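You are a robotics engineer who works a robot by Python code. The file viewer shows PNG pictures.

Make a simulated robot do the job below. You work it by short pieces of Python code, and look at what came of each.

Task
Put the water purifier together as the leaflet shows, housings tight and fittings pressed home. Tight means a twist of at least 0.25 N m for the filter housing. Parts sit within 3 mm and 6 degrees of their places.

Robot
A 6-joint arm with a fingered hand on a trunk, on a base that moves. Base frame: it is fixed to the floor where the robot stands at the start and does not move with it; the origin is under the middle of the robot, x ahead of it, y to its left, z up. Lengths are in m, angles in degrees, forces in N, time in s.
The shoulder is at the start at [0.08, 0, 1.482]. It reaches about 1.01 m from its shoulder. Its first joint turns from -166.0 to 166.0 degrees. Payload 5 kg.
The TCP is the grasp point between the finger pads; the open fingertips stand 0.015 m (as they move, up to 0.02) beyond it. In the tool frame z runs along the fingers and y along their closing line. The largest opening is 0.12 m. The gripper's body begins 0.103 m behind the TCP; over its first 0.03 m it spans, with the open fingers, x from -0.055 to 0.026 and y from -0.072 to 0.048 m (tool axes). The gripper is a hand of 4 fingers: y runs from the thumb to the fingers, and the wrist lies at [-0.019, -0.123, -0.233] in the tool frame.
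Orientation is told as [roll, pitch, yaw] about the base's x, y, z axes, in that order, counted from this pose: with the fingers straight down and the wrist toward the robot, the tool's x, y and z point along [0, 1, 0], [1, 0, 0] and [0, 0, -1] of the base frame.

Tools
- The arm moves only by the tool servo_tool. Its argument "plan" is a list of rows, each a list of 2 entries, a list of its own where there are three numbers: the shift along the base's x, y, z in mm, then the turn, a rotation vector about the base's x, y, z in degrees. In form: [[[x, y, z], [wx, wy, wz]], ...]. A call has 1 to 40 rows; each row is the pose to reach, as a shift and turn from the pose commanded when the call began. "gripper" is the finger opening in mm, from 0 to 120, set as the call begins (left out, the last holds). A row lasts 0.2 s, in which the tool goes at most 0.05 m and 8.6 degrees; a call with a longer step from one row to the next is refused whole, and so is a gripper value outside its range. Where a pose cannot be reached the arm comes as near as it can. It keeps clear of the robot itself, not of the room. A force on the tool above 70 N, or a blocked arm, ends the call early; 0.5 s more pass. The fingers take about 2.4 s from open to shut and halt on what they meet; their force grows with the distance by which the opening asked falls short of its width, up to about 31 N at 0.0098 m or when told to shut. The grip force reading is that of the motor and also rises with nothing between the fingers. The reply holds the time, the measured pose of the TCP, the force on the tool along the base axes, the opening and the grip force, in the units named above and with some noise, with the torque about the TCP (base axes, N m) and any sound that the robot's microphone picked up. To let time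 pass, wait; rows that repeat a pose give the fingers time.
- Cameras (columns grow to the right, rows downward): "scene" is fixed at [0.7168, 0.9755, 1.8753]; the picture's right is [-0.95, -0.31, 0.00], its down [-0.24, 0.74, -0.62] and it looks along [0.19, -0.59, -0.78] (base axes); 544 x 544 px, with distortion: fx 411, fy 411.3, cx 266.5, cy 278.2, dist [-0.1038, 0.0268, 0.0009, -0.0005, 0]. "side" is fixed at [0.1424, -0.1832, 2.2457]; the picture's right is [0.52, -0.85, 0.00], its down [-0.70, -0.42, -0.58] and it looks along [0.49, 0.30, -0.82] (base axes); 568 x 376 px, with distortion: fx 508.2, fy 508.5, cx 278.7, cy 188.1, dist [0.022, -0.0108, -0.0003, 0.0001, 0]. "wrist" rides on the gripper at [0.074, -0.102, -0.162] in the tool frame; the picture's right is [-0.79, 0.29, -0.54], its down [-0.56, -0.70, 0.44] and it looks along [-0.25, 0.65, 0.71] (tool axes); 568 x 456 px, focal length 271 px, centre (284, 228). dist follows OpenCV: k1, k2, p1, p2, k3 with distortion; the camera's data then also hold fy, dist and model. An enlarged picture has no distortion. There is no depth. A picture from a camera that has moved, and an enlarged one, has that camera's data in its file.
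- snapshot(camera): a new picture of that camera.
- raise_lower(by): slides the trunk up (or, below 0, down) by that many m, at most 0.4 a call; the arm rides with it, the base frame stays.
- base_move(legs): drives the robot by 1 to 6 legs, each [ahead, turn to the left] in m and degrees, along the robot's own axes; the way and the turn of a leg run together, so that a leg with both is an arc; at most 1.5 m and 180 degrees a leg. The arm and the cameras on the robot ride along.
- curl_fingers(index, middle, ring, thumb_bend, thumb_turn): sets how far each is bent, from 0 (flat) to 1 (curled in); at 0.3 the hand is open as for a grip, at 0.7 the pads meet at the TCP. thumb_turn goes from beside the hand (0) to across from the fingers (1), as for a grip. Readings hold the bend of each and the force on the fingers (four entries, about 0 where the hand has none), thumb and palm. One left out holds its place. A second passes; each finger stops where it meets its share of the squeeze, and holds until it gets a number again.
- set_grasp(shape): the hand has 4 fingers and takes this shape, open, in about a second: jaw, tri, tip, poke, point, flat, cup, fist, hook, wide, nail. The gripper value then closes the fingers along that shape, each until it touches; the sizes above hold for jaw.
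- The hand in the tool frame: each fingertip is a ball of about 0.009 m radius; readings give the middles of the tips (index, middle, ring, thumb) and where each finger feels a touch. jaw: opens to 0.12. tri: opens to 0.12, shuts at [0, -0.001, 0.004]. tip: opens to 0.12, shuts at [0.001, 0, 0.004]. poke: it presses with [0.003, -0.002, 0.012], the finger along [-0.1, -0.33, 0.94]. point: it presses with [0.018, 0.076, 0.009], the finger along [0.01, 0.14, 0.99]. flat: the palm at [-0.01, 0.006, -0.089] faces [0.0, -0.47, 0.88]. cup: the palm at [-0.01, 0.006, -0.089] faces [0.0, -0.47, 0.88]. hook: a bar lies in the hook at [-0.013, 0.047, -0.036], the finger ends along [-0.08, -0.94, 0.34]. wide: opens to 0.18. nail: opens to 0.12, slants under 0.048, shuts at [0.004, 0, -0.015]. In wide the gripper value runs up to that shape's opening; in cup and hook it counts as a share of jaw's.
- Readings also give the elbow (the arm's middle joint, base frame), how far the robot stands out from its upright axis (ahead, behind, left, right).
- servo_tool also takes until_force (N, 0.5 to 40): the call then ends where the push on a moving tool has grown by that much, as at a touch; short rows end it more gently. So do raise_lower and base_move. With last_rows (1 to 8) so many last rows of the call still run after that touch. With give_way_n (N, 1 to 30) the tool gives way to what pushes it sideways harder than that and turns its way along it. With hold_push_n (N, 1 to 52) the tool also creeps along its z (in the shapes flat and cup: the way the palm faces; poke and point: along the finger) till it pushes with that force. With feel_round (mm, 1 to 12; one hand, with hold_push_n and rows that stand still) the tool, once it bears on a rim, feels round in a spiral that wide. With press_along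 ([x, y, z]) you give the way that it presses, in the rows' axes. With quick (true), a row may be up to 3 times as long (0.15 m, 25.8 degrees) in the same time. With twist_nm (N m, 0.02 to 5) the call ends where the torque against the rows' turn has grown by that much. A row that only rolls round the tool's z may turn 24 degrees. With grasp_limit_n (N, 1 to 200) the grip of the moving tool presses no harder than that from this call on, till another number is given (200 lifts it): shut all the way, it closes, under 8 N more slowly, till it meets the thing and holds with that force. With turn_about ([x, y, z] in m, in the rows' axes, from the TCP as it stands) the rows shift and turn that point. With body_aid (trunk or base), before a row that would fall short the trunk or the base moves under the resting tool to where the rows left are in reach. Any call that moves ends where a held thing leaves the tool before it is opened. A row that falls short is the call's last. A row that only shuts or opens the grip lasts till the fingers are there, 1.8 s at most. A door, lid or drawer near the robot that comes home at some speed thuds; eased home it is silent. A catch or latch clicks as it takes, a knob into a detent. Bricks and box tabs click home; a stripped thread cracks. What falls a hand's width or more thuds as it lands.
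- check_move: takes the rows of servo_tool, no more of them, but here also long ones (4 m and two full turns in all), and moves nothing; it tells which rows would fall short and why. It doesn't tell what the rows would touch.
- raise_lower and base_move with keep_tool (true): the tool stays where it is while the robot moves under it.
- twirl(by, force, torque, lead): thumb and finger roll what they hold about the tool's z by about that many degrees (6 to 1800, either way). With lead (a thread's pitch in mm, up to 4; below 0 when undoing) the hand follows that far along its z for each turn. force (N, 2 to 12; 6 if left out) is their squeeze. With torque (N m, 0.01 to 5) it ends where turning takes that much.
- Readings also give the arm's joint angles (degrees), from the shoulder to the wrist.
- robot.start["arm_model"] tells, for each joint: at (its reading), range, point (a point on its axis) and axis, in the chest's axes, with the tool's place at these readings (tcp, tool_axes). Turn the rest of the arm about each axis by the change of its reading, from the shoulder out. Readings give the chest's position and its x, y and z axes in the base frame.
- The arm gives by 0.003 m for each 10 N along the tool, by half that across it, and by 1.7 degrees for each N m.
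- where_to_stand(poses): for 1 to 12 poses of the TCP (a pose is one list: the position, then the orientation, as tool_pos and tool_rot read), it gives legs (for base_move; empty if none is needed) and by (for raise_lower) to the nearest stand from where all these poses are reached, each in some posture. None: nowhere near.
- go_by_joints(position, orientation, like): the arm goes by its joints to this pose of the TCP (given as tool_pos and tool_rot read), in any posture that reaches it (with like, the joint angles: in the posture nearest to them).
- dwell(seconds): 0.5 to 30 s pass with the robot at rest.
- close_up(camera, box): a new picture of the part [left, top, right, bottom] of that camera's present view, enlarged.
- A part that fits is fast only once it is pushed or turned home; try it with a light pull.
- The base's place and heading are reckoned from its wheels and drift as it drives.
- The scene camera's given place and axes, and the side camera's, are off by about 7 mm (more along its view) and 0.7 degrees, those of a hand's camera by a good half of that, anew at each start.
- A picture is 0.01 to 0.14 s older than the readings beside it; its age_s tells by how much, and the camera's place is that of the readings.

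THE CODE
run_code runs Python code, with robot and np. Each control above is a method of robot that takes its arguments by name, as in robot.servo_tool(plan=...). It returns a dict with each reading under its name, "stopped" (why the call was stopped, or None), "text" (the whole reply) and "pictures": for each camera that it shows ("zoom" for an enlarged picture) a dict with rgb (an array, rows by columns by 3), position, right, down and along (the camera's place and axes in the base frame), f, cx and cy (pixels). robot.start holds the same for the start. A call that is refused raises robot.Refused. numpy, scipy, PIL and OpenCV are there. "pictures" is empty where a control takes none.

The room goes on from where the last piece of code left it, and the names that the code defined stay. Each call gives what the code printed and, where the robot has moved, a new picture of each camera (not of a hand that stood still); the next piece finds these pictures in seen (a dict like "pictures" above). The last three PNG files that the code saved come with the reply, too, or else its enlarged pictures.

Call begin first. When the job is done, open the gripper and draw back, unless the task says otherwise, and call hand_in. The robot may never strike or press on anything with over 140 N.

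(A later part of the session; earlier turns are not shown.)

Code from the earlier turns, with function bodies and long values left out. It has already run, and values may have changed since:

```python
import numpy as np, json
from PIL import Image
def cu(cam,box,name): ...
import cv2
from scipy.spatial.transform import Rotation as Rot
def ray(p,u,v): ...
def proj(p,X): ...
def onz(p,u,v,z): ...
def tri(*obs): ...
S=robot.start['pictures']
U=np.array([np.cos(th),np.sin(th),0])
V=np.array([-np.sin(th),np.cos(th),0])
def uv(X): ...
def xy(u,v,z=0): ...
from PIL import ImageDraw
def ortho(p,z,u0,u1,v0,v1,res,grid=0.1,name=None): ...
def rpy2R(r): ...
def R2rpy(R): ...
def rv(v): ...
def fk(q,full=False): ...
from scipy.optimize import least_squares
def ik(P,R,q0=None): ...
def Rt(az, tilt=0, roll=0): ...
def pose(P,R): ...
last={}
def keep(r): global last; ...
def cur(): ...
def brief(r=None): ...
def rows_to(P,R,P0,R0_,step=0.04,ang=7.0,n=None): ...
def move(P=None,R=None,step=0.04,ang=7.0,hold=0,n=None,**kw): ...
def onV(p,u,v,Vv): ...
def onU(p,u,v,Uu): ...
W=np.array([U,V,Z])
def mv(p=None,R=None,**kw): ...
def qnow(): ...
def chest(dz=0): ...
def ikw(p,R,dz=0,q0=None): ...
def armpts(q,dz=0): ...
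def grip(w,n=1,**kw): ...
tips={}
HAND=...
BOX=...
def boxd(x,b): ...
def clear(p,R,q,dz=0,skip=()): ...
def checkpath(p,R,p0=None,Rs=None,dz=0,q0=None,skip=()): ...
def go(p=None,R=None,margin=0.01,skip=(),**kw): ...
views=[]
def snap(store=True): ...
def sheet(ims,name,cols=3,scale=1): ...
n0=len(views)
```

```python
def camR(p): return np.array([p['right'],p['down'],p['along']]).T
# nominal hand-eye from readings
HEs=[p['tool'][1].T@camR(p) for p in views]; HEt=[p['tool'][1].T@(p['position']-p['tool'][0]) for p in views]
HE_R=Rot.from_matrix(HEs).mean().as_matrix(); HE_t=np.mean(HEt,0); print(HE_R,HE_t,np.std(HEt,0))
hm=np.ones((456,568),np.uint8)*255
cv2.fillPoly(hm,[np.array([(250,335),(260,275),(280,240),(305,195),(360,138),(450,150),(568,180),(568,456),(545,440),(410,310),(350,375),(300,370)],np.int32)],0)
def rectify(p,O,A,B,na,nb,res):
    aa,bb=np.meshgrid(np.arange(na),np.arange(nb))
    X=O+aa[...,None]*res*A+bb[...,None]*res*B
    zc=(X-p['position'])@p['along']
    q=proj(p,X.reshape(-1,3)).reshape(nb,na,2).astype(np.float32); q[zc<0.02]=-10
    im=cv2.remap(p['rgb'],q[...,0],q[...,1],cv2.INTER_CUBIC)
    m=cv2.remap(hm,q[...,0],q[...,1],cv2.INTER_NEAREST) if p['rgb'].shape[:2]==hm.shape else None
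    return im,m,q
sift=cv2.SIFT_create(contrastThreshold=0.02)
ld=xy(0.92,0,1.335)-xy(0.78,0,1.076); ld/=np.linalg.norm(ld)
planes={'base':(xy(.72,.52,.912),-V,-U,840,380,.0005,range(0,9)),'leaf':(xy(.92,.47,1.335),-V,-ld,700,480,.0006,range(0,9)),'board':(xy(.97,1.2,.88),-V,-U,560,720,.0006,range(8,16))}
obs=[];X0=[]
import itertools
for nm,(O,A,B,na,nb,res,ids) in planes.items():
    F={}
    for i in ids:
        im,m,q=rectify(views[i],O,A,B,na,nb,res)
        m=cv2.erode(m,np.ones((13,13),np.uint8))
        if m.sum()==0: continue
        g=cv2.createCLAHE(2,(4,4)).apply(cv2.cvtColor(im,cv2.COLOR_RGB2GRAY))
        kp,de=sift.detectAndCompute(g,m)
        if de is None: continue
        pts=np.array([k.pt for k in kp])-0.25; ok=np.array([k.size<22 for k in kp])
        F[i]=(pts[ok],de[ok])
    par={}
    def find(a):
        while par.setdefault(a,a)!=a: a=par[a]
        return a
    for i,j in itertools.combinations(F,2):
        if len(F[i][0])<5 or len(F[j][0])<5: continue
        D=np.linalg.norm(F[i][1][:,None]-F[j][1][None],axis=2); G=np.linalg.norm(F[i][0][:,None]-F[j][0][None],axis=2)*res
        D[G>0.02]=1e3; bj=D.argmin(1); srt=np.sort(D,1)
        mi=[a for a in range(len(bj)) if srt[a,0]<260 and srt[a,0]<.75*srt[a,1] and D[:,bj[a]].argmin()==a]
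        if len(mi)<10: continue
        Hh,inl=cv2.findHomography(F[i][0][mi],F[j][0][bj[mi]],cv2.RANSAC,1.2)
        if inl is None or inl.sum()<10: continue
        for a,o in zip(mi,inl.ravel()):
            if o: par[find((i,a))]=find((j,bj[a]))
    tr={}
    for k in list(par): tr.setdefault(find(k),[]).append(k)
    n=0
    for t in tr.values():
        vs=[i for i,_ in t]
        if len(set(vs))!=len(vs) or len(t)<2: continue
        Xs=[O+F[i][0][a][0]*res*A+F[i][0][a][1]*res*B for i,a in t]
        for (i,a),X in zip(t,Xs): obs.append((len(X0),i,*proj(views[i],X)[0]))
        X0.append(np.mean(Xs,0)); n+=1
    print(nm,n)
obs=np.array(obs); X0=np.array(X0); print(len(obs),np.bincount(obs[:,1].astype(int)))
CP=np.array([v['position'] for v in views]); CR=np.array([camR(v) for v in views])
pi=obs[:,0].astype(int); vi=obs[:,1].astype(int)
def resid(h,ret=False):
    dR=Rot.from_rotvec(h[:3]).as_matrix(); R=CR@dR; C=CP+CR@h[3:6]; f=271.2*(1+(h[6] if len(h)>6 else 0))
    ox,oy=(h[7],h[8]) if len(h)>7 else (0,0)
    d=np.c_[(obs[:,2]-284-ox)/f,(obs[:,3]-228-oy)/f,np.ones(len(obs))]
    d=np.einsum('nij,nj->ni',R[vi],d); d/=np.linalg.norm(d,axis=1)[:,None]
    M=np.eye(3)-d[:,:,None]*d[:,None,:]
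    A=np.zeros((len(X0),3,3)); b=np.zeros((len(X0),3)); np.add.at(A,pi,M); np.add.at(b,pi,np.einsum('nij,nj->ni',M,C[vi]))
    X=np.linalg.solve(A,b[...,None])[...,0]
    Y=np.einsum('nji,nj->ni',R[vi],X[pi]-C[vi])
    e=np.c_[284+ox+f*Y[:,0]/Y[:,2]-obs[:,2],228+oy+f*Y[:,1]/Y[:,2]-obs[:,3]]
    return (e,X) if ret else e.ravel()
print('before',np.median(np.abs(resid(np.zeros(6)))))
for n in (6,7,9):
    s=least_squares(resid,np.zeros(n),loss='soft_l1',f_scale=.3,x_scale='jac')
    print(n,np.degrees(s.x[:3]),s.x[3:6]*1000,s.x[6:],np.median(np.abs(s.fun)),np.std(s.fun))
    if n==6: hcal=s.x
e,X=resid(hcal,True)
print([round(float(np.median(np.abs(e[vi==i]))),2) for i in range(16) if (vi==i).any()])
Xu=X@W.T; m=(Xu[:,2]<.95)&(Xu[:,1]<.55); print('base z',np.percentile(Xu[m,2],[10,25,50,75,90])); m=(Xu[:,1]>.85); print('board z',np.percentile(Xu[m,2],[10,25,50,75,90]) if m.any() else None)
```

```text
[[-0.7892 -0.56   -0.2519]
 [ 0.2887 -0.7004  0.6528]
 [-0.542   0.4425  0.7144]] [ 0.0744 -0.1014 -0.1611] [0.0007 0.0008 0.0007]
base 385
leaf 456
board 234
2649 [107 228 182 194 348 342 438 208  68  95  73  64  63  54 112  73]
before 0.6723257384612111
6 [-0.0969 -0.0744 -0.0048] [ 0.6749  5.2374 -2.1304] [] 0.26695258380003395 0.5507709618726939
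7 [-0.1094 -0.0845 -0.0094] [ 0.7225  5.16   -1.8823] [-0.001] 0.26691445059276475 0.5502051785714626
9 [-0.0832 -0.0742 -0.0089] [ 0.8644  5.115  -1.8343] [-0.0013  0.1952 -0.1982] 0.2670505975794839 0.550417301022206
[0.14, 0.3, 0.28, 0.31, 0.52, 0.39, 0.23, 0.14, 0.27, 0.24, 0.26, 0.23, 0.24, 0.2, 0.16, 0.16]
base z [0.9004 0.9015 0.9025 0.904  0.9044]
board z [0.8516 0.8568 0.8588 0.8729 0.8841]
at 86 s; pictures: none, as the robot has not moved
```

```python
def resid2(x,ret=False,sp=0.0005,sr=np.radians(0.1)):
    h=x[:6]; dv=x[6:].reshape(-1,6)
    R=Rot.from_rotvec(dv[:,:3]).as_matrix()@CR@Rot.from_rotvec(h[:3]).as_matrix(); C=CP+CR@h[3:6]+dv[:,3:]; f=271.2
    d=np.c_[(obs[:,2]-284)/f,(obs[:,3]-228)/f,np.ones(len(obs))]
    d=np.einsum('nij,nj->ni',R[vi],d); d/=np.linalg.norm(d,axis=1)[:,None]
    M=np.eye(3)-d[:,:,None]*d[:,None,:]
    A=np.zeros((len(X0),3,3)); b=np.zeros((len(X0),3)); np.add.at(A,pi,M); np.add.at(b,pi,np.einsum('nij,nj->ni',M,C[vi]))
    X=np.linalg.solve(A,b[...,None])[...,0]
    Y=np.einsum('nji,nj->ni',R[vi],X[pi]-C[vi])
    e=np.c_[284+f*Y[:,0]/Y[:,2]-obs[:,2],228+f*Y[:,1]/Y[:,2]-obs[:,3]]
    if ret: return e,X
    e=e.ravel(); e=np.sign(e)*np.sqrt(2*(np.sqrt(1+(e/.2)**2)-1))
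    return np.r_[e,dv[:,:3].ravel()/sr,dv[:,3:].ravel()/sp]
s2=least_squares(resid2,np.r_[hcal,np.zeros(6*16)],x_scale='jac',max_nfev=25)
e,X=resid2(s2.x,True); print(np.degrees(s2.x[:3]),s2.x[3:6]*1000,np.median(np.abs(e)))
dv=s2.x[6:].reshape(-1,6)
for i in range(16): print(i,np.degrees(W@dv[i,:3]).round(2),(W@dv[i,3:]*1000).round(1),'| tool',((views[i]['tool'][0]-(CP[i]-CR[i]@HE_R.T@HE_t))@W.T*1000).round(1))
Xu=X@W.T; m=(Xu[:,2]<.91)&(Xu[:,2]>.89)&(Xu[:,1]<.55)
c=np.linalg.lstsq(np.c_[Xu[m,0]-.6,Xu[m,1]-.3,np.ones(m.sum())],Xu[m,2],rcond=None)[0]; print('base plane',c)
m=(Xu[:,1]>.85); print(np.histogram(Xu[m,2],np.arange(.85,.9,.002)))
```

```text
[ 0.0177 -0.0326 -0.2557] [ 0.1204  4.7759 -3.2524] 0.04966442799525339
0 [ 0.03  0.08 -0.01] [-0.1 -0.2  0. ] | tool [1.1 0.2 0. ]
1 [ 0.04 -0.07  0.01] [ 0.4  0.6 -0.3] | tool [-0.5  0.8 -0.3]
2 [-0.05  0.05 -0.05] [-0.   0.1  0.1] | tool [-0.1  0.1 -0.6]
3 [0.02 0.01 0.02] [-0.3  0.2  0.3] | tool [ 0.3 -0.  -0.5]
4 [ 0.08 -0.06  0.01] [ 0.3 -0.7  0.9] | tool [-0.9 -1.1  1. ]
5 [-0.03  0.06 -0.11] [-0.3  1.3  0. ] | tool [-1.8  1.2  0. ]
6 [ 0.01 -0.02 -0.  ] [-0.1 -0.8 -0.1] | tool [ 0.5 -0.1 -0.4]
7 [ 0.05  0.05 -0.01] [-0.6 -1.1 -0.4] | tool [-1.1 -0.9  0.2]
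8 [-0.03 -0.03 -0.04] [ 1.   0.  -1.1] | tool [ 1.4  0.7 -0.9]
9 [-0.01  0.02 -0.01] [0.1 0.6 0.1] | tool [1.3 0.3 0.8]
10 [-0.03 -0.11 -0.05] [-0.   0.2  0.1] | tool [-0.3  0.1  1.3]
11 [ 0.18 -0.15 -0.01] [-0.2 -1.   0.4] | tool [ 0.2 -0.1 -0.3]
12 [0.02 0.01 0.21] [-0.2  0.2  0.5] | tool [-0.7 -0.4 -0.2]
13 [-0.01  0.09  0.12] [-0.4  0.2  0.4] | tool [ 0.1 -0.4  0.8]
14 [0.09 0.07 0.04] [ 0.5  0.1 -1. ] | tool [ 0.7  0.4 -0.8]
15 [-0.03  0.01 -0.12] [ 0.   0.2 -0. ] | tool [0.6 0.2 0.2]
base plane [-0.0139  0.0025  0.9038]
(array([  0,   1,  14, 105,  28,   2,   1,   0,   3,  11,   8,   6,  15,   6,   6,   4,   1,   4,   1,   7,   4,   2,   0,   1,   2]), array([0.85 , 0.852, 0.854, 0.856, 0.858, 0.86 , 0.862, 0.864, 0.866, 0.868, 0.87 , 0.872, 0.874, 0.876, 0.878, 0.88 , 0.882, 0.884, 0.886, 0.888, 0.89 ,
       0.892, 0.894, 0.896, 0.898, 0.9  ]))
at 86 s; pictures: none, as the robot has not moved
```

```python
hcal=s2.x[:6].copy()
def fix(p,dv=None):
    if p.get('fixed'): return p
    R=camR(p); C=p['position']+R@hcal[3:6]; R=R@Rot.from_rotvec(hcal[:3]).as_matrix()
    if dv is not None: R=Rot.from_rotvec(dv[:3]).as_matrix()@R; C=C+dv[3:]
    q=dict(p); q.update(position=C,right=R[:,0],down=R[:,1],along=R[:,2],fixed=True); return q
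FV=[fix(v,dv[i]) for i,v in enumerate(views)]
def zoom(box,cam='wrist',name=None):
    p=robot.close_up(camera=cam,box=[int(round(b)) for b in box])['pictures']['zoom']
    if cam=='wrist': p=fix(p)
    if name: Image.fromarray(p['rgb']).save(name+'.png')
    return p
def bright(im,g=0.7): return (255*(im/255.)**g).astype(np.uint8)
zs=[zoom([0,130,140,242]),zoom([130,160,270,272]),zoom([200,90,340,202]),zoom([90,40,260,176]),zoom([0,0,170,136]),zoom([220,170,340,266])]
sheet([bright(z['rgb']) for z in zs],'a',3,0.9)
```

```text
at 86 s; pictures: a.png
```

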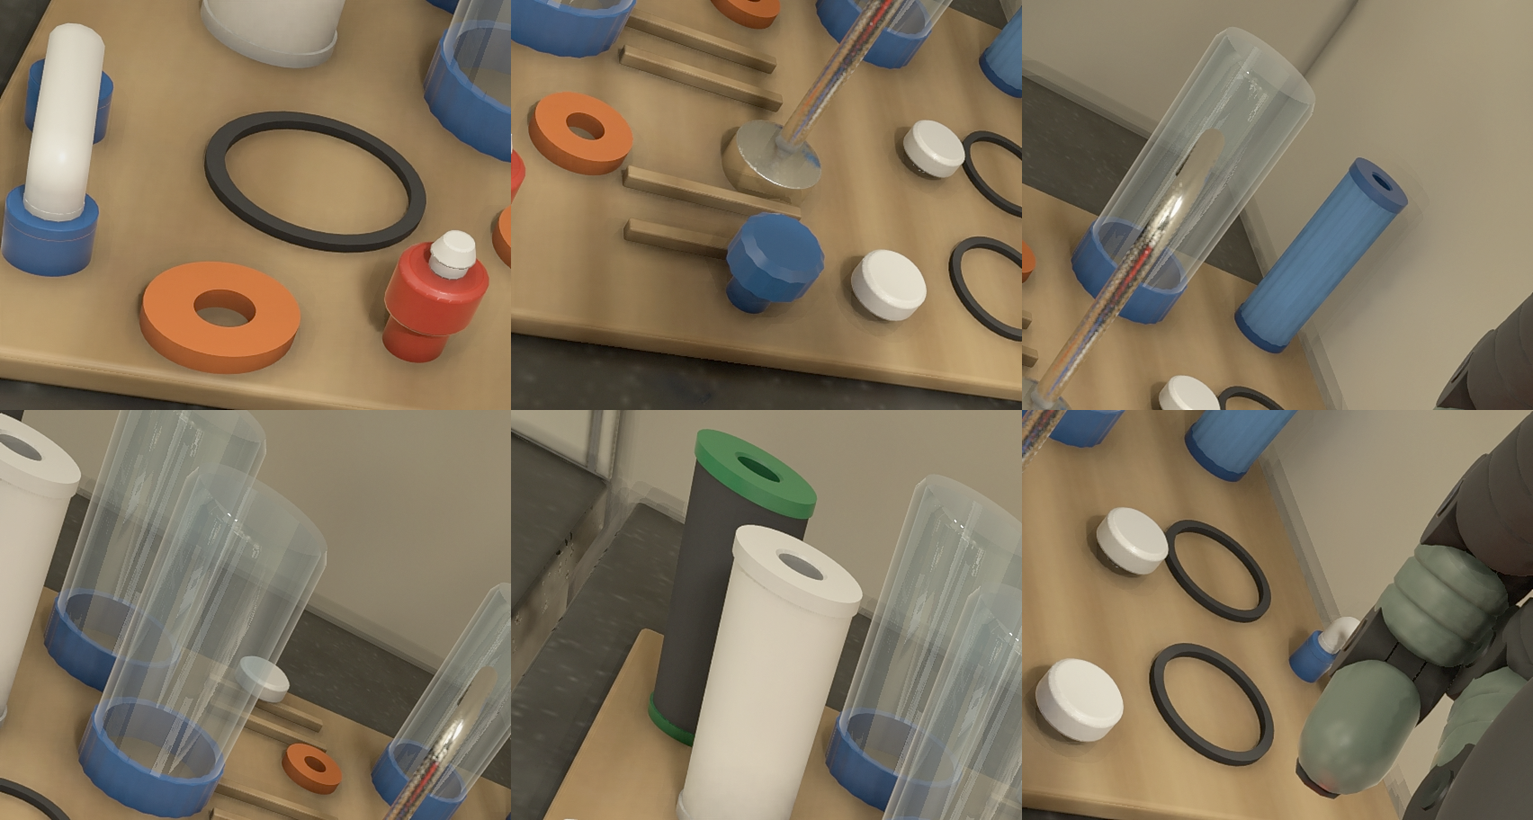

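```python
from scipy.ndimage import map_coordinates, gaussian_filter
def cylpts(p,c,r,zt,zb,mode,n=48):
    a=np.arange(n)*2*np.pi/n; C=W@p['position']
    d=np.c_[np.cos(a),np.sin(a)]
    return a,((C[:2]-np.array(c[:2]))@d.T>r)   # facing the camera
def P3(c,r,a,z): return np.c_[c[0]+r*np.cos(a),c[1]+r*np.sin(a),np.broadcast_to(z,a.shape)]@W
def edges(p,c,r,a,z,win,sig=None):
    q=proj(p,P3(c,r,a,z)); t=proj(p,P3(c,r,a+.01,z))-q; t/=np.linalg.norm(t,axis=1)[:,None]; nrm=np.c_[t[:,1],-t[:,0]]
    zc=np.linalg.norm(xy(c[0],c[1],np.mean(z))-p['position']); wpx=max(1.5,win*p['f']/zc)
    s=np.linspace(-wpx,wpx,41); pts=q[:,None]+s[None,:,None]*nrm[:,None]
    key='_g'
    if key not in p: p[key]=gaussian_filter(np.sqrt(p['rgb'].astype(float)/255),(0.7,0.7,0))
    prof=np.stack([map_coordinates(p[key][...,k],[pts[...,1],pts[...,0]],order=3,prefilter=False,mode='nearest') for k in range(3)],-1)
    g=np.linalg.norm(np.gradient(prof,axis=1),axis=2)/(s[1]-s[0]); k=g.argmax(1); ok=(k>0)&(k<40)&(g.max(1)>0.008)
    kk=np.clip(k,1,39); i=np.arange(len(a)); den=g[i,kk-1]-2*g[i,kk]+g[i,kk+1]; off=np.where(np.abs(den)>1e-9,.5*(g[i,kk-1]-g[i,kk+1])/np.where(den==0,1,den),0)
    e=q+(s[kk]+np.clip(off,-1,1)*(s[1]-s[0]))[:,None]*nrm
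    h,w=p['rgb'].shape[:2]; ok&=(e[:,0]>3)&(e[:,0]<w-4)&(e[:,1]>3)&(e[:,1]<h-4)
    if abs(p['f']-271.2)<1 and p.get('usemask',True): ok&=hm[np.clip(e[:,1].astype(int),0,455),np.clip(e[:,0].astype(int),0,567)]>0
    return e,nrm,ok,zc/p['f']
def fitm(ps,x0,arcs,free,wins=(.003,.002,.0012,.001),verbose=True,n=48):
    # x0: dict of params; arcs: list of (radius key, z key, 'near'|'far'|'all')
    x=dict(x0)
    for win in wins:
        data=[]
        for p in ps:
            if (xy(x['u'],x['v'],.9)-p['position'])@p['along']<.03: continue
            for rk,zk,part in arcs:
                a,near=cylpts(p,(x['u'],x['v']),x[rk],0,0,0,n)
                a=a[near] if part=='near' else a[~near] if part=='far' else a
                if len(a)==0: continue
                e,nrm,ok,sc=edges(p,(x['u'],x['v']),x[rk],a,x[zk],win)
                if ok.sum()>2: data.append((p,rk,zk,a[ok],e[ok],nrm[ok],sc))
        def f(y):
            xx=dict(x); xx.update(zip(free,y))
            return np.concatenate([((proj(p,P3((xx['u'],xx['v']),xx[rk],a,xx[zk]))-e)*nrm).sum(1)*sc*1000 for p,rk,zk,a,e,nrm,sc in data])
        s=least_squares(f,[x[k] for k in free],loss='cauchy',f_scale=.35,x_scale=.001); x.update(zip(free,s.x))
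    x['err']=float(np.median(np.abs(s.fun))); x['n']=len(s.fun)
    if verbose: print({k:round(float(v),4) for k,v in x.items()})
    return x
def overlay(p,items,name=None,g=0.75,crop=None,scale=1):
    im=Image.fromarray(bright(p['rgb'],g))
    if scale!=1: im=im.resize((im.size[0]*scale,im.size[1]*scale),Image.BICUBIC)
    d=ImageDraw.Draw(im); a=np.arange(36)*2*np.pi/36
    for (u,v,z,r) in items:
        for x_,y_ in (proj(p,P3((u,v),r,a,z))+.5)*scale-.5: d.ellipse([x_-.7,y_-.7,x_+.7,y_+.7],fill=(0,255,0))
    if crop: im=im.crop([c*scale for c in crop])
    if name: im.save(name+'.png')
    return np.array(im)
ims=[np.array(ortho(FV[i],0.872,0.53,0.99,0.88,1.22,0.0007,grid=0.05)) for i in (9,10,14)]
sheet([bright(i) for i in ims],'a',3)
ims=[np.array(ortho(FV[i],0.903,0.53,0.73,0.08,0.52,0.0005,grid=0.05)) for i in (5,7)]
sheet(ims,'b',1)
```

```text
at 86 s; pictures: a.png, b.png
```

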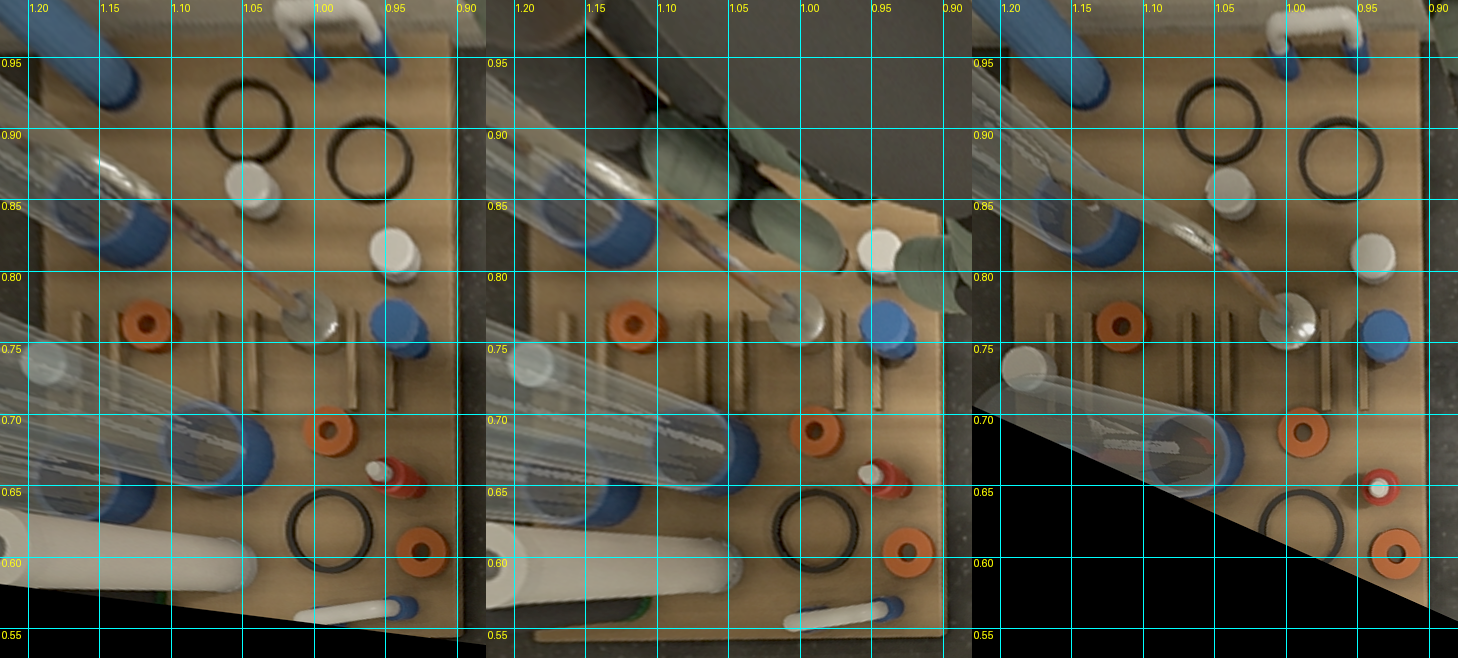

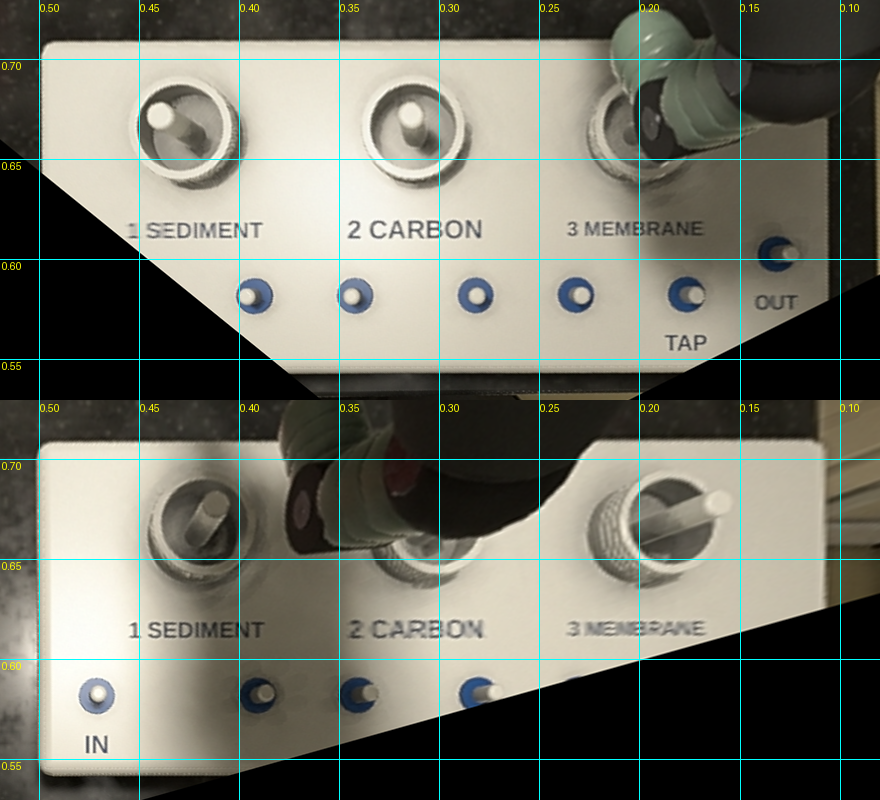

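```python
BV=FV[9:]; PV=FV[1:9]
parts={}
ringarcs=[('ro','zt','far'),('ro','zb','near'),('ri','zt','near'),('ri','zb','far')]
for n,(u,v) in dict(ringA=(.618,.989),ringB=(.878,.962),ringC=(.905,1.046)).items():
    print(n,end=' '); parts[n]=fitm(BV,dict(u=u,v=v,ro=.030,ri=.026,zt=.873,zb=.869),ringarcs,['u','v','ro','ri','zt','zb'],wins=(.002,.0015,.001,.001))
for n,(u,v) in dict(gasA=(.603,.924),gasB=(.687,.989),gasC=(.761,1.116)).items():
    print(n,end=' '); parts[n]=fitm(BV,dict(u=u,v=v,ro=.017,ri=.0065,zt=.874,zb=.869),ringarcs[:3],['u','v','ro','ri','zt','zb'])
for n,(u,v) in dict(capA=(.807,.938),capB=(.849,1.032),capC=(.73,1.17)).items():
    print(n,end=' '); parts[n]=fitm(BV,dict(u=u,v=v,ro=.015,zt=.888,zb=.88),ringarcs[:2],['u','v','ro','zt','zb'],wins=(.005,.003,.002,.001))
for n,v in dict(s1=.421,s2=.311,s3=.201).items():
    print(n,end=' '); parts[n]=fitm(PV,dict(u=.66,v=v,ro=.0255,ri=.0215,zt=.917),[('ri','zt','all')],['u','v','ri','zt'])
for n,(u,v) in dict(pin=(.582,.472),j1=(.582,.392),j2=(.582,.342),j3=(.582,.282),j4=(.582,.232),ptap=(.582,.177),pout=(.602,.132)).items():
    print(n,end=' '); parts[n]=fitm(PV,dict(u=u,v=v,ro=.009,zt=.903),[('ro','zt','all')],['u','v','ro','zt'],wins=(.002,.001,.001))
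```

```text
ringA {'u': 0.6185, 'v': 0.9898, 'ro': 0.0296, 'ri': 0.0251, 'zt': 0.8731, 'zb': 0.8698, 'err': 0.1489, 'n': 445.0}
ringB {'u': 0.8789, 'v': 0.9623, 'ro': 0.0298, 'ri': 0.0251, 'zt': 0.8714, 'zb': 0.8689, 'err': 0.1496, 'n': 511.0}
ringC {'u': 0.9062, 'v': 1.0477, 'ro': 0.0297, 'ri': 0.0253, 'zt': 0.8717, 'zb': 0.8688, 'err': 0.1942, 'n': 511.0}
gasA {'u': 0.6034, 'v': 0.9227, 'ro': 0.017, 'ri': 0.0065, 'zt': 0.8777, 'zb': 0.8698, 'err': 0.1477, 'n': 338.0}
gasB {'u': 0.6872, 'v': 0.9869, 'ro': 0.0168, 'ri': 0.0064, 'zt': 0.8776, 'zb': 0.8697, 'err': 0.2047, 'n': 395.0}
gasC {'u': 0.76, 'v': 1.1119, 'ro': 0.017, 'ri': 0.0063, 'zt': 0.8777, 'zb': 0.8698, 'err': 0.3134, 'n': 437.0}
capA {'u': 0.8046, 'v': 0.9377, 'ro': 0.0149, 'zt': 0.8865, 'zb': 0.8859, 'err': 0.1889, 'n': 284.0}
capB {'u': 0.8485, 'v': 1.0344, 'ro': 0.0147, 'zt': 0.8872, 'zb': 0.8773, 'err': 0.1994, 'n': 281.0}
capC {'u': 0.729, 'v': 1.1708, 'ro': 0.0148, 'zt': 0.8874, 'zb': 0.8779, 'err': 0.5038, 'n': 269.0}
s1 {'u': 0.6596, 'v': 0.4224, 'ro': 0.0255, 'ri': 0.0222, 'zt': 0.9196, 'err': 0.4135, 'n': 210.0}
s2 {'u': 0.66, 'v': 0.3124, 'ro': 0.0255, 'ri': 0.0223, 'zt': 0.9196, 'err': 0.3031, 'n': 188.0}
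s3 {'u': 0.6605, 'v': 0.2021, 'ro': 0.0255, 'ri': 0.0222, 'zt': 0.919, 'err': 0.4349, 'n': 167.0}
pin {'u': 0.582, 'v': 0.472, 'ro': 0.009, 'zt': 0.9046, 'err': 0.163, 'n': 142.0}
j1 {'u': 0.5823, 'v': 0.3922, 'ro': 0.009, 'zt': 0.9049, 'err': 0.2285, 'n': 159.0}
j2 {'u': 0.5823, 'v': 0.3424, 'ro': 0.009, 'zt': 0.9047, 'err': 0.1548, 'n': 188.0}
j3 {'u': 0.5826, 'v': 0.2824, 'ro': 0.0089, 'zt': 0.9041, 'err': 0.1467, 'n': 224.0}
j4 {'u': 0.5827, 'v': 0.2325, 'ro': 0.0089, 'zt': 0.9043, 'err': 0.1896, 'n': 234.0}
ptap {'u': 0.583, 'v': 0.1776, 'ro': 0.0089, 'zt': 0.9042, 'err': 0.1661, 'n': 191.0}
pout {'u': 0.6031, 'v': 0.1328, 'ro': 0.0089, 'zt': 0.9041, 'err': 0.2204, 'n': 187.0}
at 86 s; pictures: none, as the robot has not moved
```

```python
go((0.68,0.62,1.08),Rt(15,10)); go((0.64,0.33,1.10),Rt(-10,15)); go((0.69,0.20,1.15),Rt(0,30))
p=fix(snap(False))
def zoomat(p,pt,half,name=None):
    q=proj(p,xy(*pt))[0]; d=(xy(*pt)-p['position'])@p['along']; h=half*p['f']/d; w=h*568/456
    x0=np.clip(q[0]-w,0,568-2*w); y0=np.clip(q[1]-h,0,456-2*h)
    return zoom([x0,y0,x0+2*w,y0+2*h],name=name)
def leafpt(v,s): return (0.78+0.14*s,v,1.076+0.26*s)
zs=[zoomat(p,leafpt(v,s),0.05) for v,s in [(0.31,0.73),(0.205,0.73),(0.10,0.73),(0.41,0.45),(0.31,0.45),(0.205,0.45)]]
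sheet([z['rgb'] for z in zs],'a',3,0.9)
```

```text
at 94 s; pictures: scene, wrist, side, a.png
```

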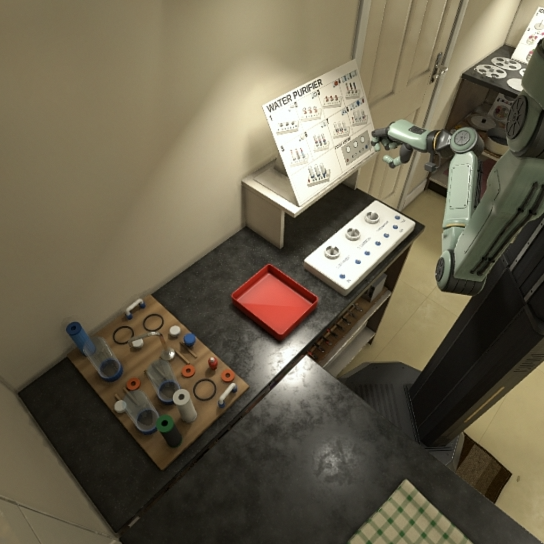

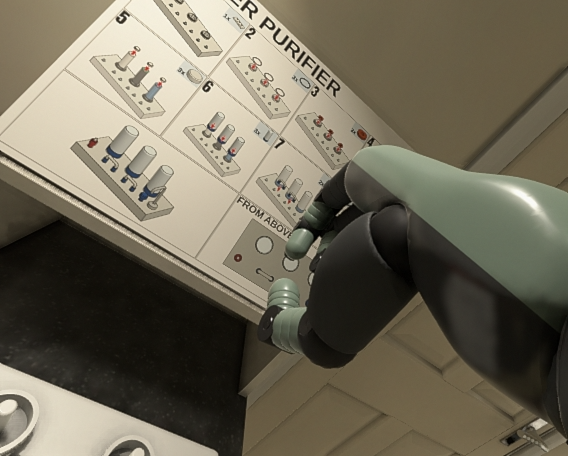

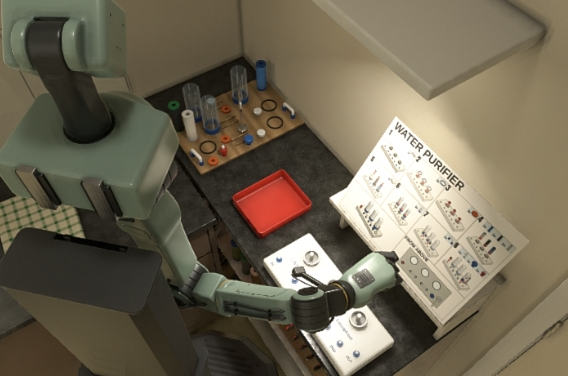

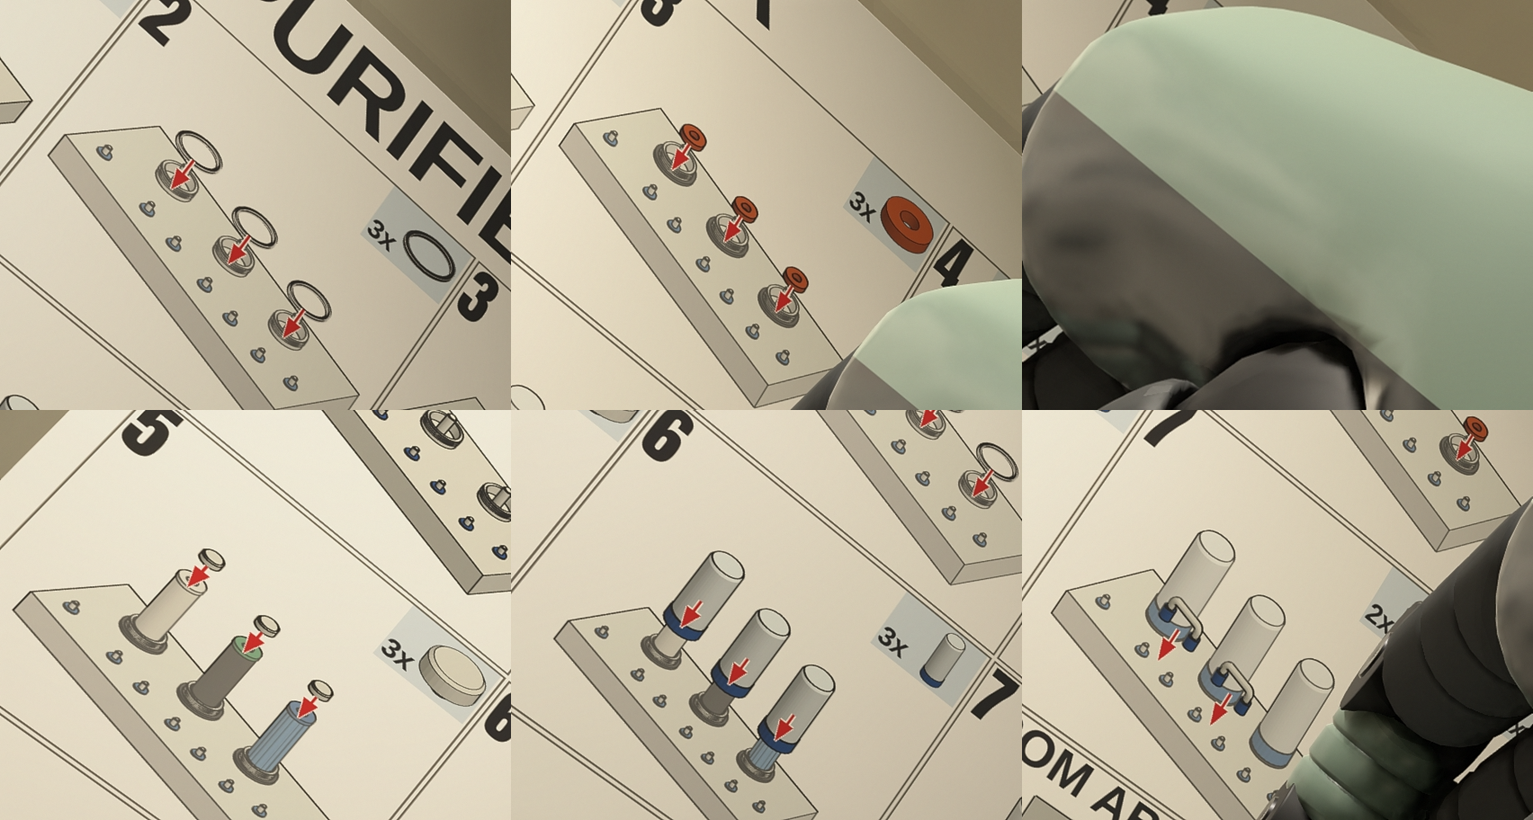

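```python
go((0.67,0.24,1.02),Rt(0,20)); go((0.68,0.25,0.97),Rt(-10,25))
p=fix(snap(False)); z1=zoomat(p,(.66,.312,.915),.035); z2=zoomat(p,(.582,.342,.91),.02); 
go((0.70,0.27,0.985),Rt(10,0))
p=fix(snap(False)); z3=zoomat(p,(.66,.312,.915),.035); z4=zoomat(p,(.582,.342,.91),.02); z5=zoomat(p,(.66,.422,.915),.035)
sheet([z['rgb'] for z in (z1,z2,z3,z4,z5)],'a',3,0.9)
```

```text
Traceback (most recent call last):
  File "code25", line 4, in <module>
    go((0.70,0.27,0.985),Rt(10,0))
    ~~^^^^^^^^^^^^^^^^^^^^^^^^^^^^
  File "code17", line 24, in go
    if e>1.5 or w[0]<margin: raise RuntimeError('path: ik err %.1f clear %s q %s'%(e,w,q.round(0)))
                             ^^^^^^^^^^^^^^^^^^^^^^^^^^^^^^^^^^^^^^^^^^^^^^^^^^^^^^^^^^^^^^^^^^^^^^
RuntimeError: path: ik err 0.0 clear (0.002, 'lshelf') q [ 83.   2.   0. 107.  27. -83. -45.]
at 98 s; pictures: scene, wrist, side, 161_zoom.png, 162_zoom.png
```

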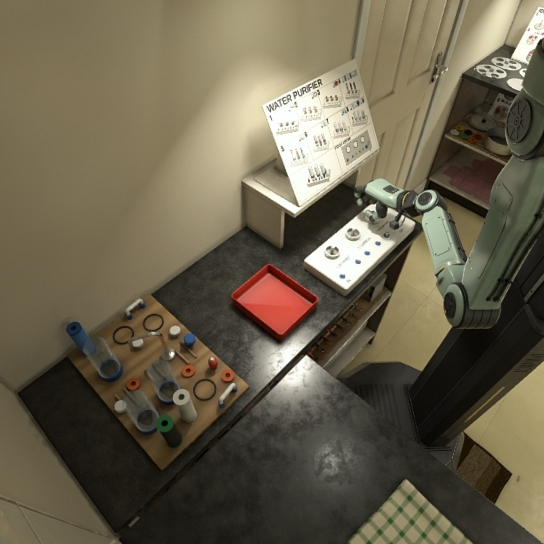

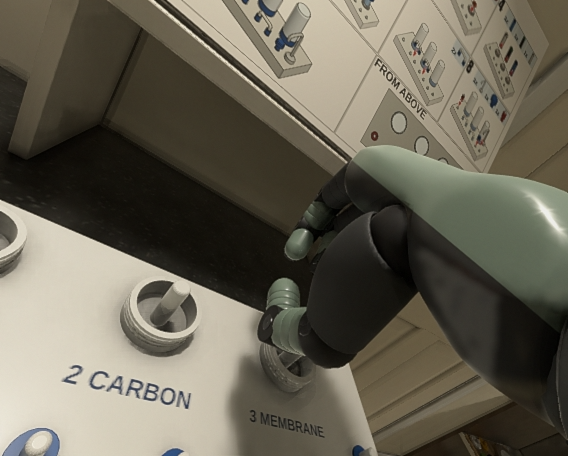

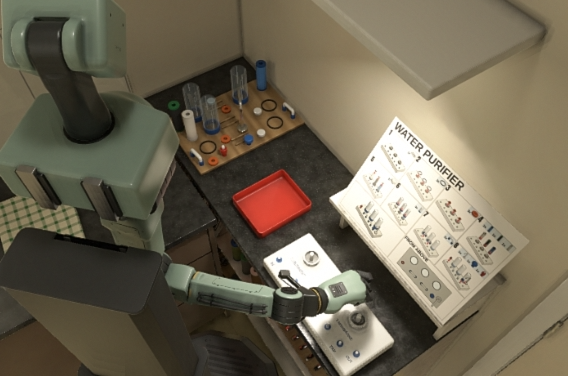

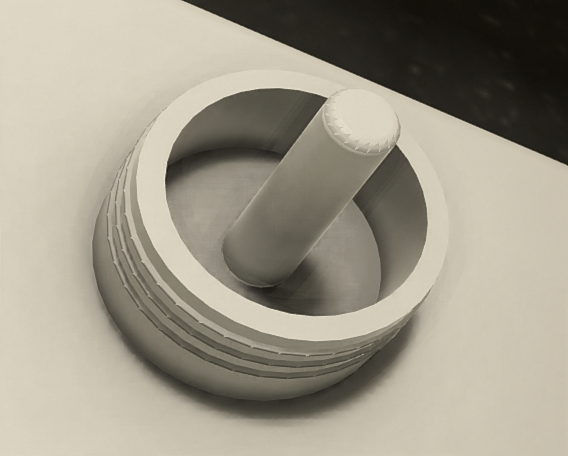

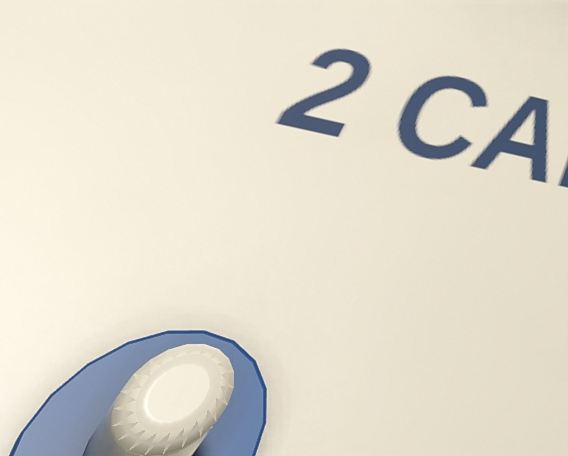

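```python
x=fitm([z1],dict(u=.66,v=.3124,ri=.0222,ro=.0253,zt=.9195,zb=.903),[('ri','zt','all'),('ro','zt','near')],['u','v','ri','ro'],wins=(.0015,.001,.0007))
x2=fitm([z1],dict(x,ro=.0253),[('ro','zb','near'),('ri','zb','far')],['ro','zb'],wins=(.0015,.001,.0007))
o,d=ray(z1,362,119); o=W@o; d=W@d; t=(np.array([x['u'],x['v']])-o[:2])@d[:2]/(d[:2]@d[:2]); print('spigot top',o+t*d)
x3=fitm([z1],dict(u=x['u'],v=x['v'],ro=.0058,zt=(o+t*d)[2]),[('ro','zt','far')],['ro','zt'],wins=(.001,.0007))
overlay(z1,[(x['u'],x['v'],x['zt'],x['ri']),(x['u'],x['v'],x['zt'],x['ro']),(x['u'],x['v'],x2['zb'],x2['ro']),(x['u'],x['v'],x3['zt'],x3['ro']),(x['u'],x['v'],x2['zb'],x3['ro'])],'a',g=1);
for n,v in dict(j1=.3922,j2=.3424,j3=.2824,j4=.2325).items():
    print(n,end=' '); fitm(PV,dict(u=.5824,v=v,ro=.004,zt=.917),[('ro','zt','far')],['ro','zt'],wins=(.003,.002,.001))
zt=zoomat(fix(seen['wrist']) if False else p,tuple(uv(cur()[0]+cur()[1]@np.array([.003,0,-.012]))),.03,'b')
```

```text
{'u': 0.6613, 'v': 0.3121, 'ri': 0.0223, 'ro': 0.0269, 'zt': 0.9195, 'zb': 0.903, 'err': 0.2061, 'n': 42.0}
{'u': 0.6613, 'v': 0.3121, 'ri': 0.0223, 'ro': 0.0249, 'zt': 0.9195, 'zb': 0.9036, 'err': 0.2682, 'n': 23.0}
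spigot top [0.6613 0.3122 0.9407]
{'u': 0.6613, 'v': 0.3121, 'ro': 0.006, 'zt': 0.9405, 'err': 0.0983, 'n': 25.0}
j1 {'u': 0.5824, 'v': 0.3922, 'ro': 0.004, 'zt': 0.9157, 'err': 0.1403, 'n': 70.0}
j2 {'u': 0.5824, 'v': 0.3424, 'ro': 0.0038, 'zt': 0.9164, 'err': 0.1143, 'n': 94.0}
j3 {'u': 0.5824, 'v': 0.2824, 'ro': 0.0038, 'zt': 0.9145, 'err': 0.3143, 'n': 114.0}
j4 {'u': 0.5824, 'v': 0.2325, 'ro': 0.0036, 'zt': 0.9167, 'err': 0.2551, 'n': 114.0}
at 98 s; pictures: a.png, b.png
```

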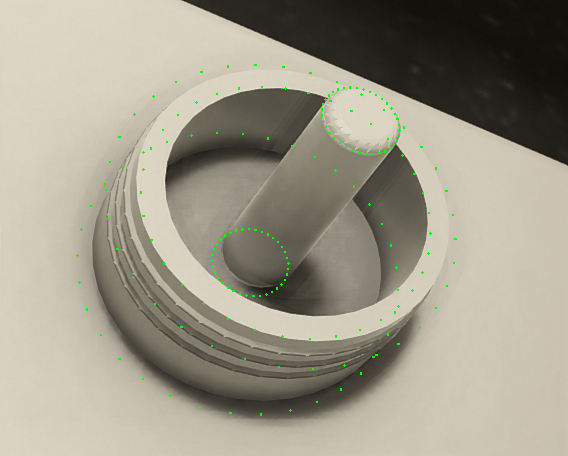

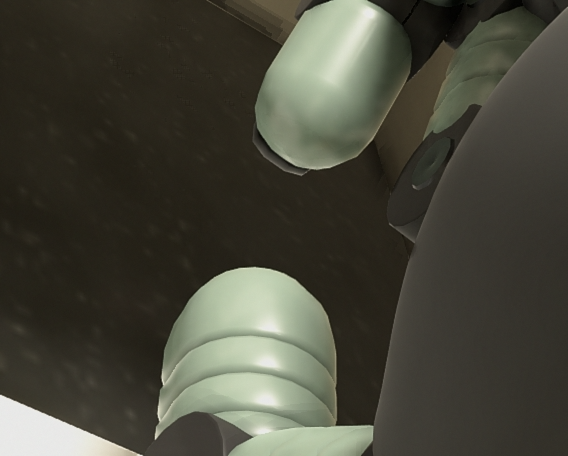

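```python
go((0.66,0.30,1.06),Rt(-10,15)); go((0.64,0.60,1.10),Rt(20,15))
ph=np.array([0.74,0.82,1.15]); Csc=W@S['scene']['position']; xx=(Csc-ph)/np.linalg.norm(Csc-ph)
fl=np.cross(xx,[0,0,1.]); fl/=np.linalg.norm(fl); fl*=np.sign(fl[0])
def frame(xx,fl):
    o=np.cross(xx,fl)      # in the y-z plane, across the flange axis
    y=0.6*fl-0.8*o; z=0.8*fl+0.6*o
    R=np.array([xx,y,z]).T
    assert np.linalg.det(R)>0
    return W.T@R
Rp=frame(xx,fl); print(W@Rp, checkpath(ph,Rp))
go(ph,Rp)
def toolview(p,plane='yz',off=0.0,rng=((-.13,.10),(-.17,.04)),res=.0005):
    P,R=cur(); (a0,a1),(b0,b1)=rng
    aa,bb=np.meshgrid(np.arange(a0,a1,res),np.arange(b0,b1,res))
    T=np.stack([np.full_like(aa,off),aa,bb],-1) if plane=='yz' else np.stack([aa,np.full_like(aa,off),bb],-1)
    q=proj(p,(T@R.T+P).reshape(-1,3)).reshape(*aa.shape,2).astype(np.float32)
    im=Image.fromarray(bright(cv2.remap(p['rgb'],q[...,0],q[...,1],cv2.INTER_CUBIC),.6)); d=ImageDraw.Draw(im)
    for a in np.arange(np.ceil(a0/.02)*.02,a1,.02):
        d.text(((a-a0)/res-8,0),'%d'%round(a*1000),fill=(255,255,0))
        for b in np.arange(np.ceil(b0/.02)*.02,b1,.02):
            x_,y_=(a-a0)/res,(b-b0)/res; d.ellipse([x_-1,y_-1,x_+1,y_+1],fill=(0,255,255))
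    for b in np.arange(np.ceil(b0/.02)*.02,b1,.02): d.text((0,(b-b0)/res-5),'%d'%round(b*1000),fill=(255,255,0))
    for t in last['fingertips']:
        x_,y_=((t[1] if plane=='yz' else t[0])-a0)/res,(t[2]-b0)/res; r_=.009/res; d.ellipse([x_-r_,y_-r_,x_+r_,y_+r_],outline=(255,0,0))
    return np.array(im)
def scz(pt,half=.15):
    p=S['scene']; q=proj(p,pt)[0]; h=half*p['f']/((pt-p['position'])@p['along'])
    return zoom([q[0]-h,q[1]-h,q[0]+h,q[1]+h],'scene')
ims=[]
for sh,w in [('nail',12),('nail',40),('nail',62),('tip',62),('tip',35),('tip',15)]:
    if last['shape']!=sh: keep(robot.set_grasp(shape=sh))
    grip(w,3); P,R=cur(); print(sh,w,last['width'],last['fingertips'])
    ims.append(toolview(scz(P+R@np.array([0,-.02,-.06]))))
sheet(ims,'a',3)
```

```text
out of reach, approached as far as the arm can row 5 (row 5: the arm would meet the robot's body; short by 0.011 m and 1.0 degrees)
[[-0.5362  0.8384  0.0984]
 [ 0.3835  0.1381  0.9132]
 [ 0.752   0.5273 -0.3955]] (np.float64(4.077485618592219e-12), (0.07, 'lshelf'), array([ 26.336 ,  -2.1947,   0.    , 102.1938,  76.4841, -36.7525, -24.4767]))
out of reach, approached as far as the arm can row 1 (row 1: the arm would meet the robot's body; short by 0.014 m and 2.0 degrees)
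nail 12 0.0111 [[0.0053, 0.0155, -0.0151], [-0.0111, -0.0049, -0.0561], [-0.0334, -0.0082, -0.0662], [0.0034, -0.0161, -0.0177]]
nail 40 0.0395 [[0.003, 0.0288, -0.015], [-0.0111, -0.0049, -0.0561], [-0.0334, -0.0082, -0.0662], [0.0028, -0.03, -0.0153]]
nail 62 0.0619 [[0.0004, 0.0399, -0.0026], [-0.0111, -0.0049, -0.0561], [-0.0334, -0.0082, -0.0662], [-0.0006, -0.0415, -0.0047]]
tip 62 0.0614 [[-0.0005, 0.0401, 0.0051], [-0.0112, -0.0055, -0.0553], [-0.0329, -0.0078, -0.065], [0.0003, -0.041, 0.0041]]
tip 35 0.0356 [[0.0006, 0.0256, 0.0051], [-0.0109, -0.0042, -0.0562], [-0.0329, -0.0078, -0.065], [-0.0002, -0.0287, 0.0033]]
tip 15 0.0145 [[0.0014, 0.0158, 0.0049], [-0.0129, -0.0049, -0.0551], [-0.0332, -0.0071, -0.0657], [-0.0006, -0.0187, 0.0027]]
at 112 s; pictures: scene, wrist, side, a.png
```

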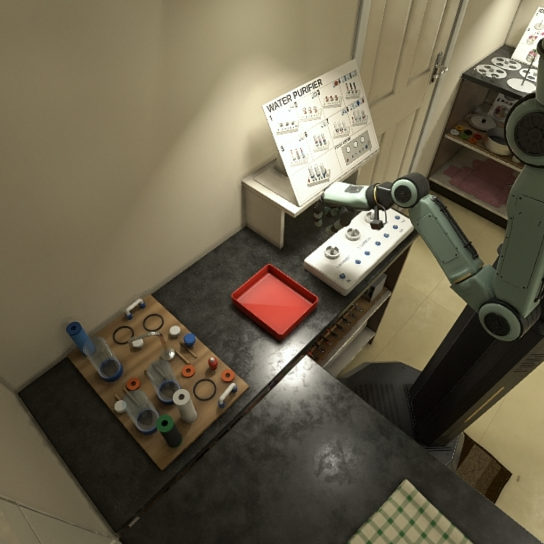

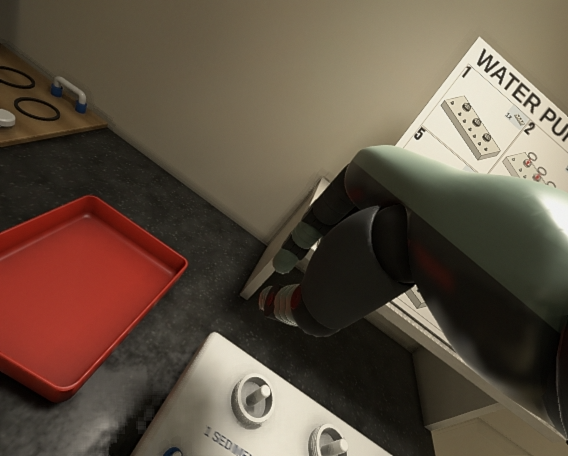

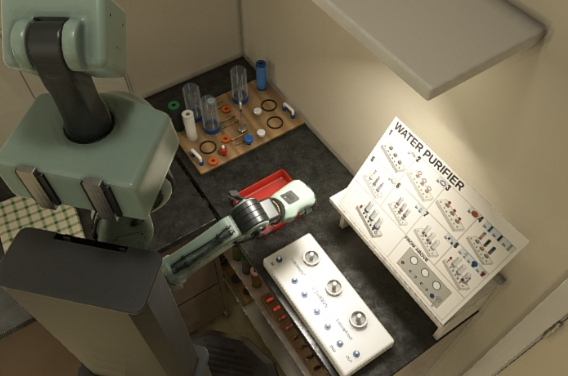

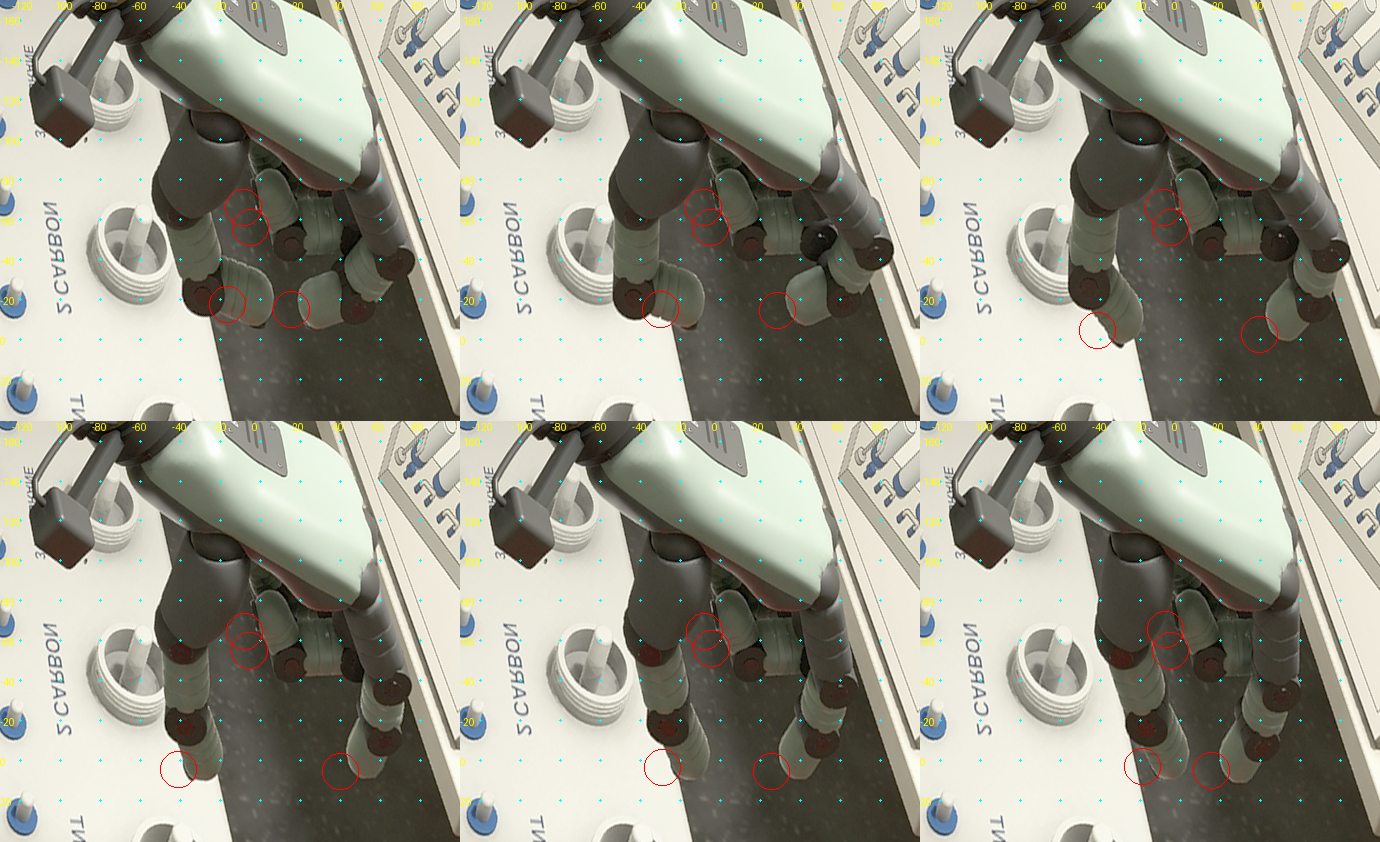

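```python
def go(p=None,R=None,margin=0.01,skip=(),chk=True,**kw):
    p=uv(cur()[0]) if p is None else np.array(p,float); R=cur()[1] if R is None else R
    if chk:
        e,w,q=checkpath(p,R,skip=skip)
        if e>1.5 or w[0]<margin: raise RuntimeError('path: ik err %.1f clear %s q %s'%(e,w,q.round(0)))
        c=robot.check_move(plan=rows_to(xy(*p),R,*cur()))
        if 'short' in c['text'] and 'short by' in c['text']: raise RuntimeError(c['text'])
    r=mv(p,R,**kw)
    for k in r:
        if k.startswith('out of reach'): raise RuntimeError(k+str(r[k]))
    if r['stopped']: print('STOPPED',r['stopped'])
    return r
brief(); print(qnow())
print(robot.check_move(plan=rows_to(xy(.68,.62,1.07),Rt(10,0),*cur()))['text'])
print(robot.check_move(plan=rows_to(xy(.60,.62,1.07),Rt(20,25),*cur()))['text'])
```

```text
t 112.1 uvz [0.6547 0.498  1.0872] rot [3.7, -15.8, -17.3] F [0.0, -0.4, -0.2] T [0.01, 0.03, 0.0] w 0.0145 g 0.1 ff [0.0, 0.0, 0.0, 0.0, 0.1, 0.0] stop None
[ 53.3 -22.1   0.  139.   17.6 -66.7 -15.1]
would fall short: row 1, 2, 3, 4 (row 1: the arm would meet the robot's body; short by 0.031 m and 4.0 degrees; another posture of the arm reaches the last pose; with body_aid the robot looks for a place from which the rows are in reach)
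fingertips at the last pose, as now bent (base frame): [[0.898, 0.262, 1.066], [0.875, 0.253, 1.126], [0.865, 0.234, 1.137], [0.864, 0.269, 1.068]]
would fall short: row 1, 2, 3, 4 (row 1: the arm would meet the robot's body; short by 0.034 m and 4.0 degrees; no clear posture reaches the last pose from here; it does with the base -0.1 m ahead and 0.0 to the left and the trunk moved by -0.15; it does with the tool turned by [3.0, 30.0, 0.0] degrees about the base axes; with body_aid the robot looks for a place from which the rows are in reach)
fingertips at the last pose, as now bent (base frame): [[0.826, 0.299, 1.073], [0.782, 0.289, 1.119], [0.771, 0.269, 1.127], [0.794, 0.3, 1.061]]
at 112 s; pictures: scene, wrist, side
```

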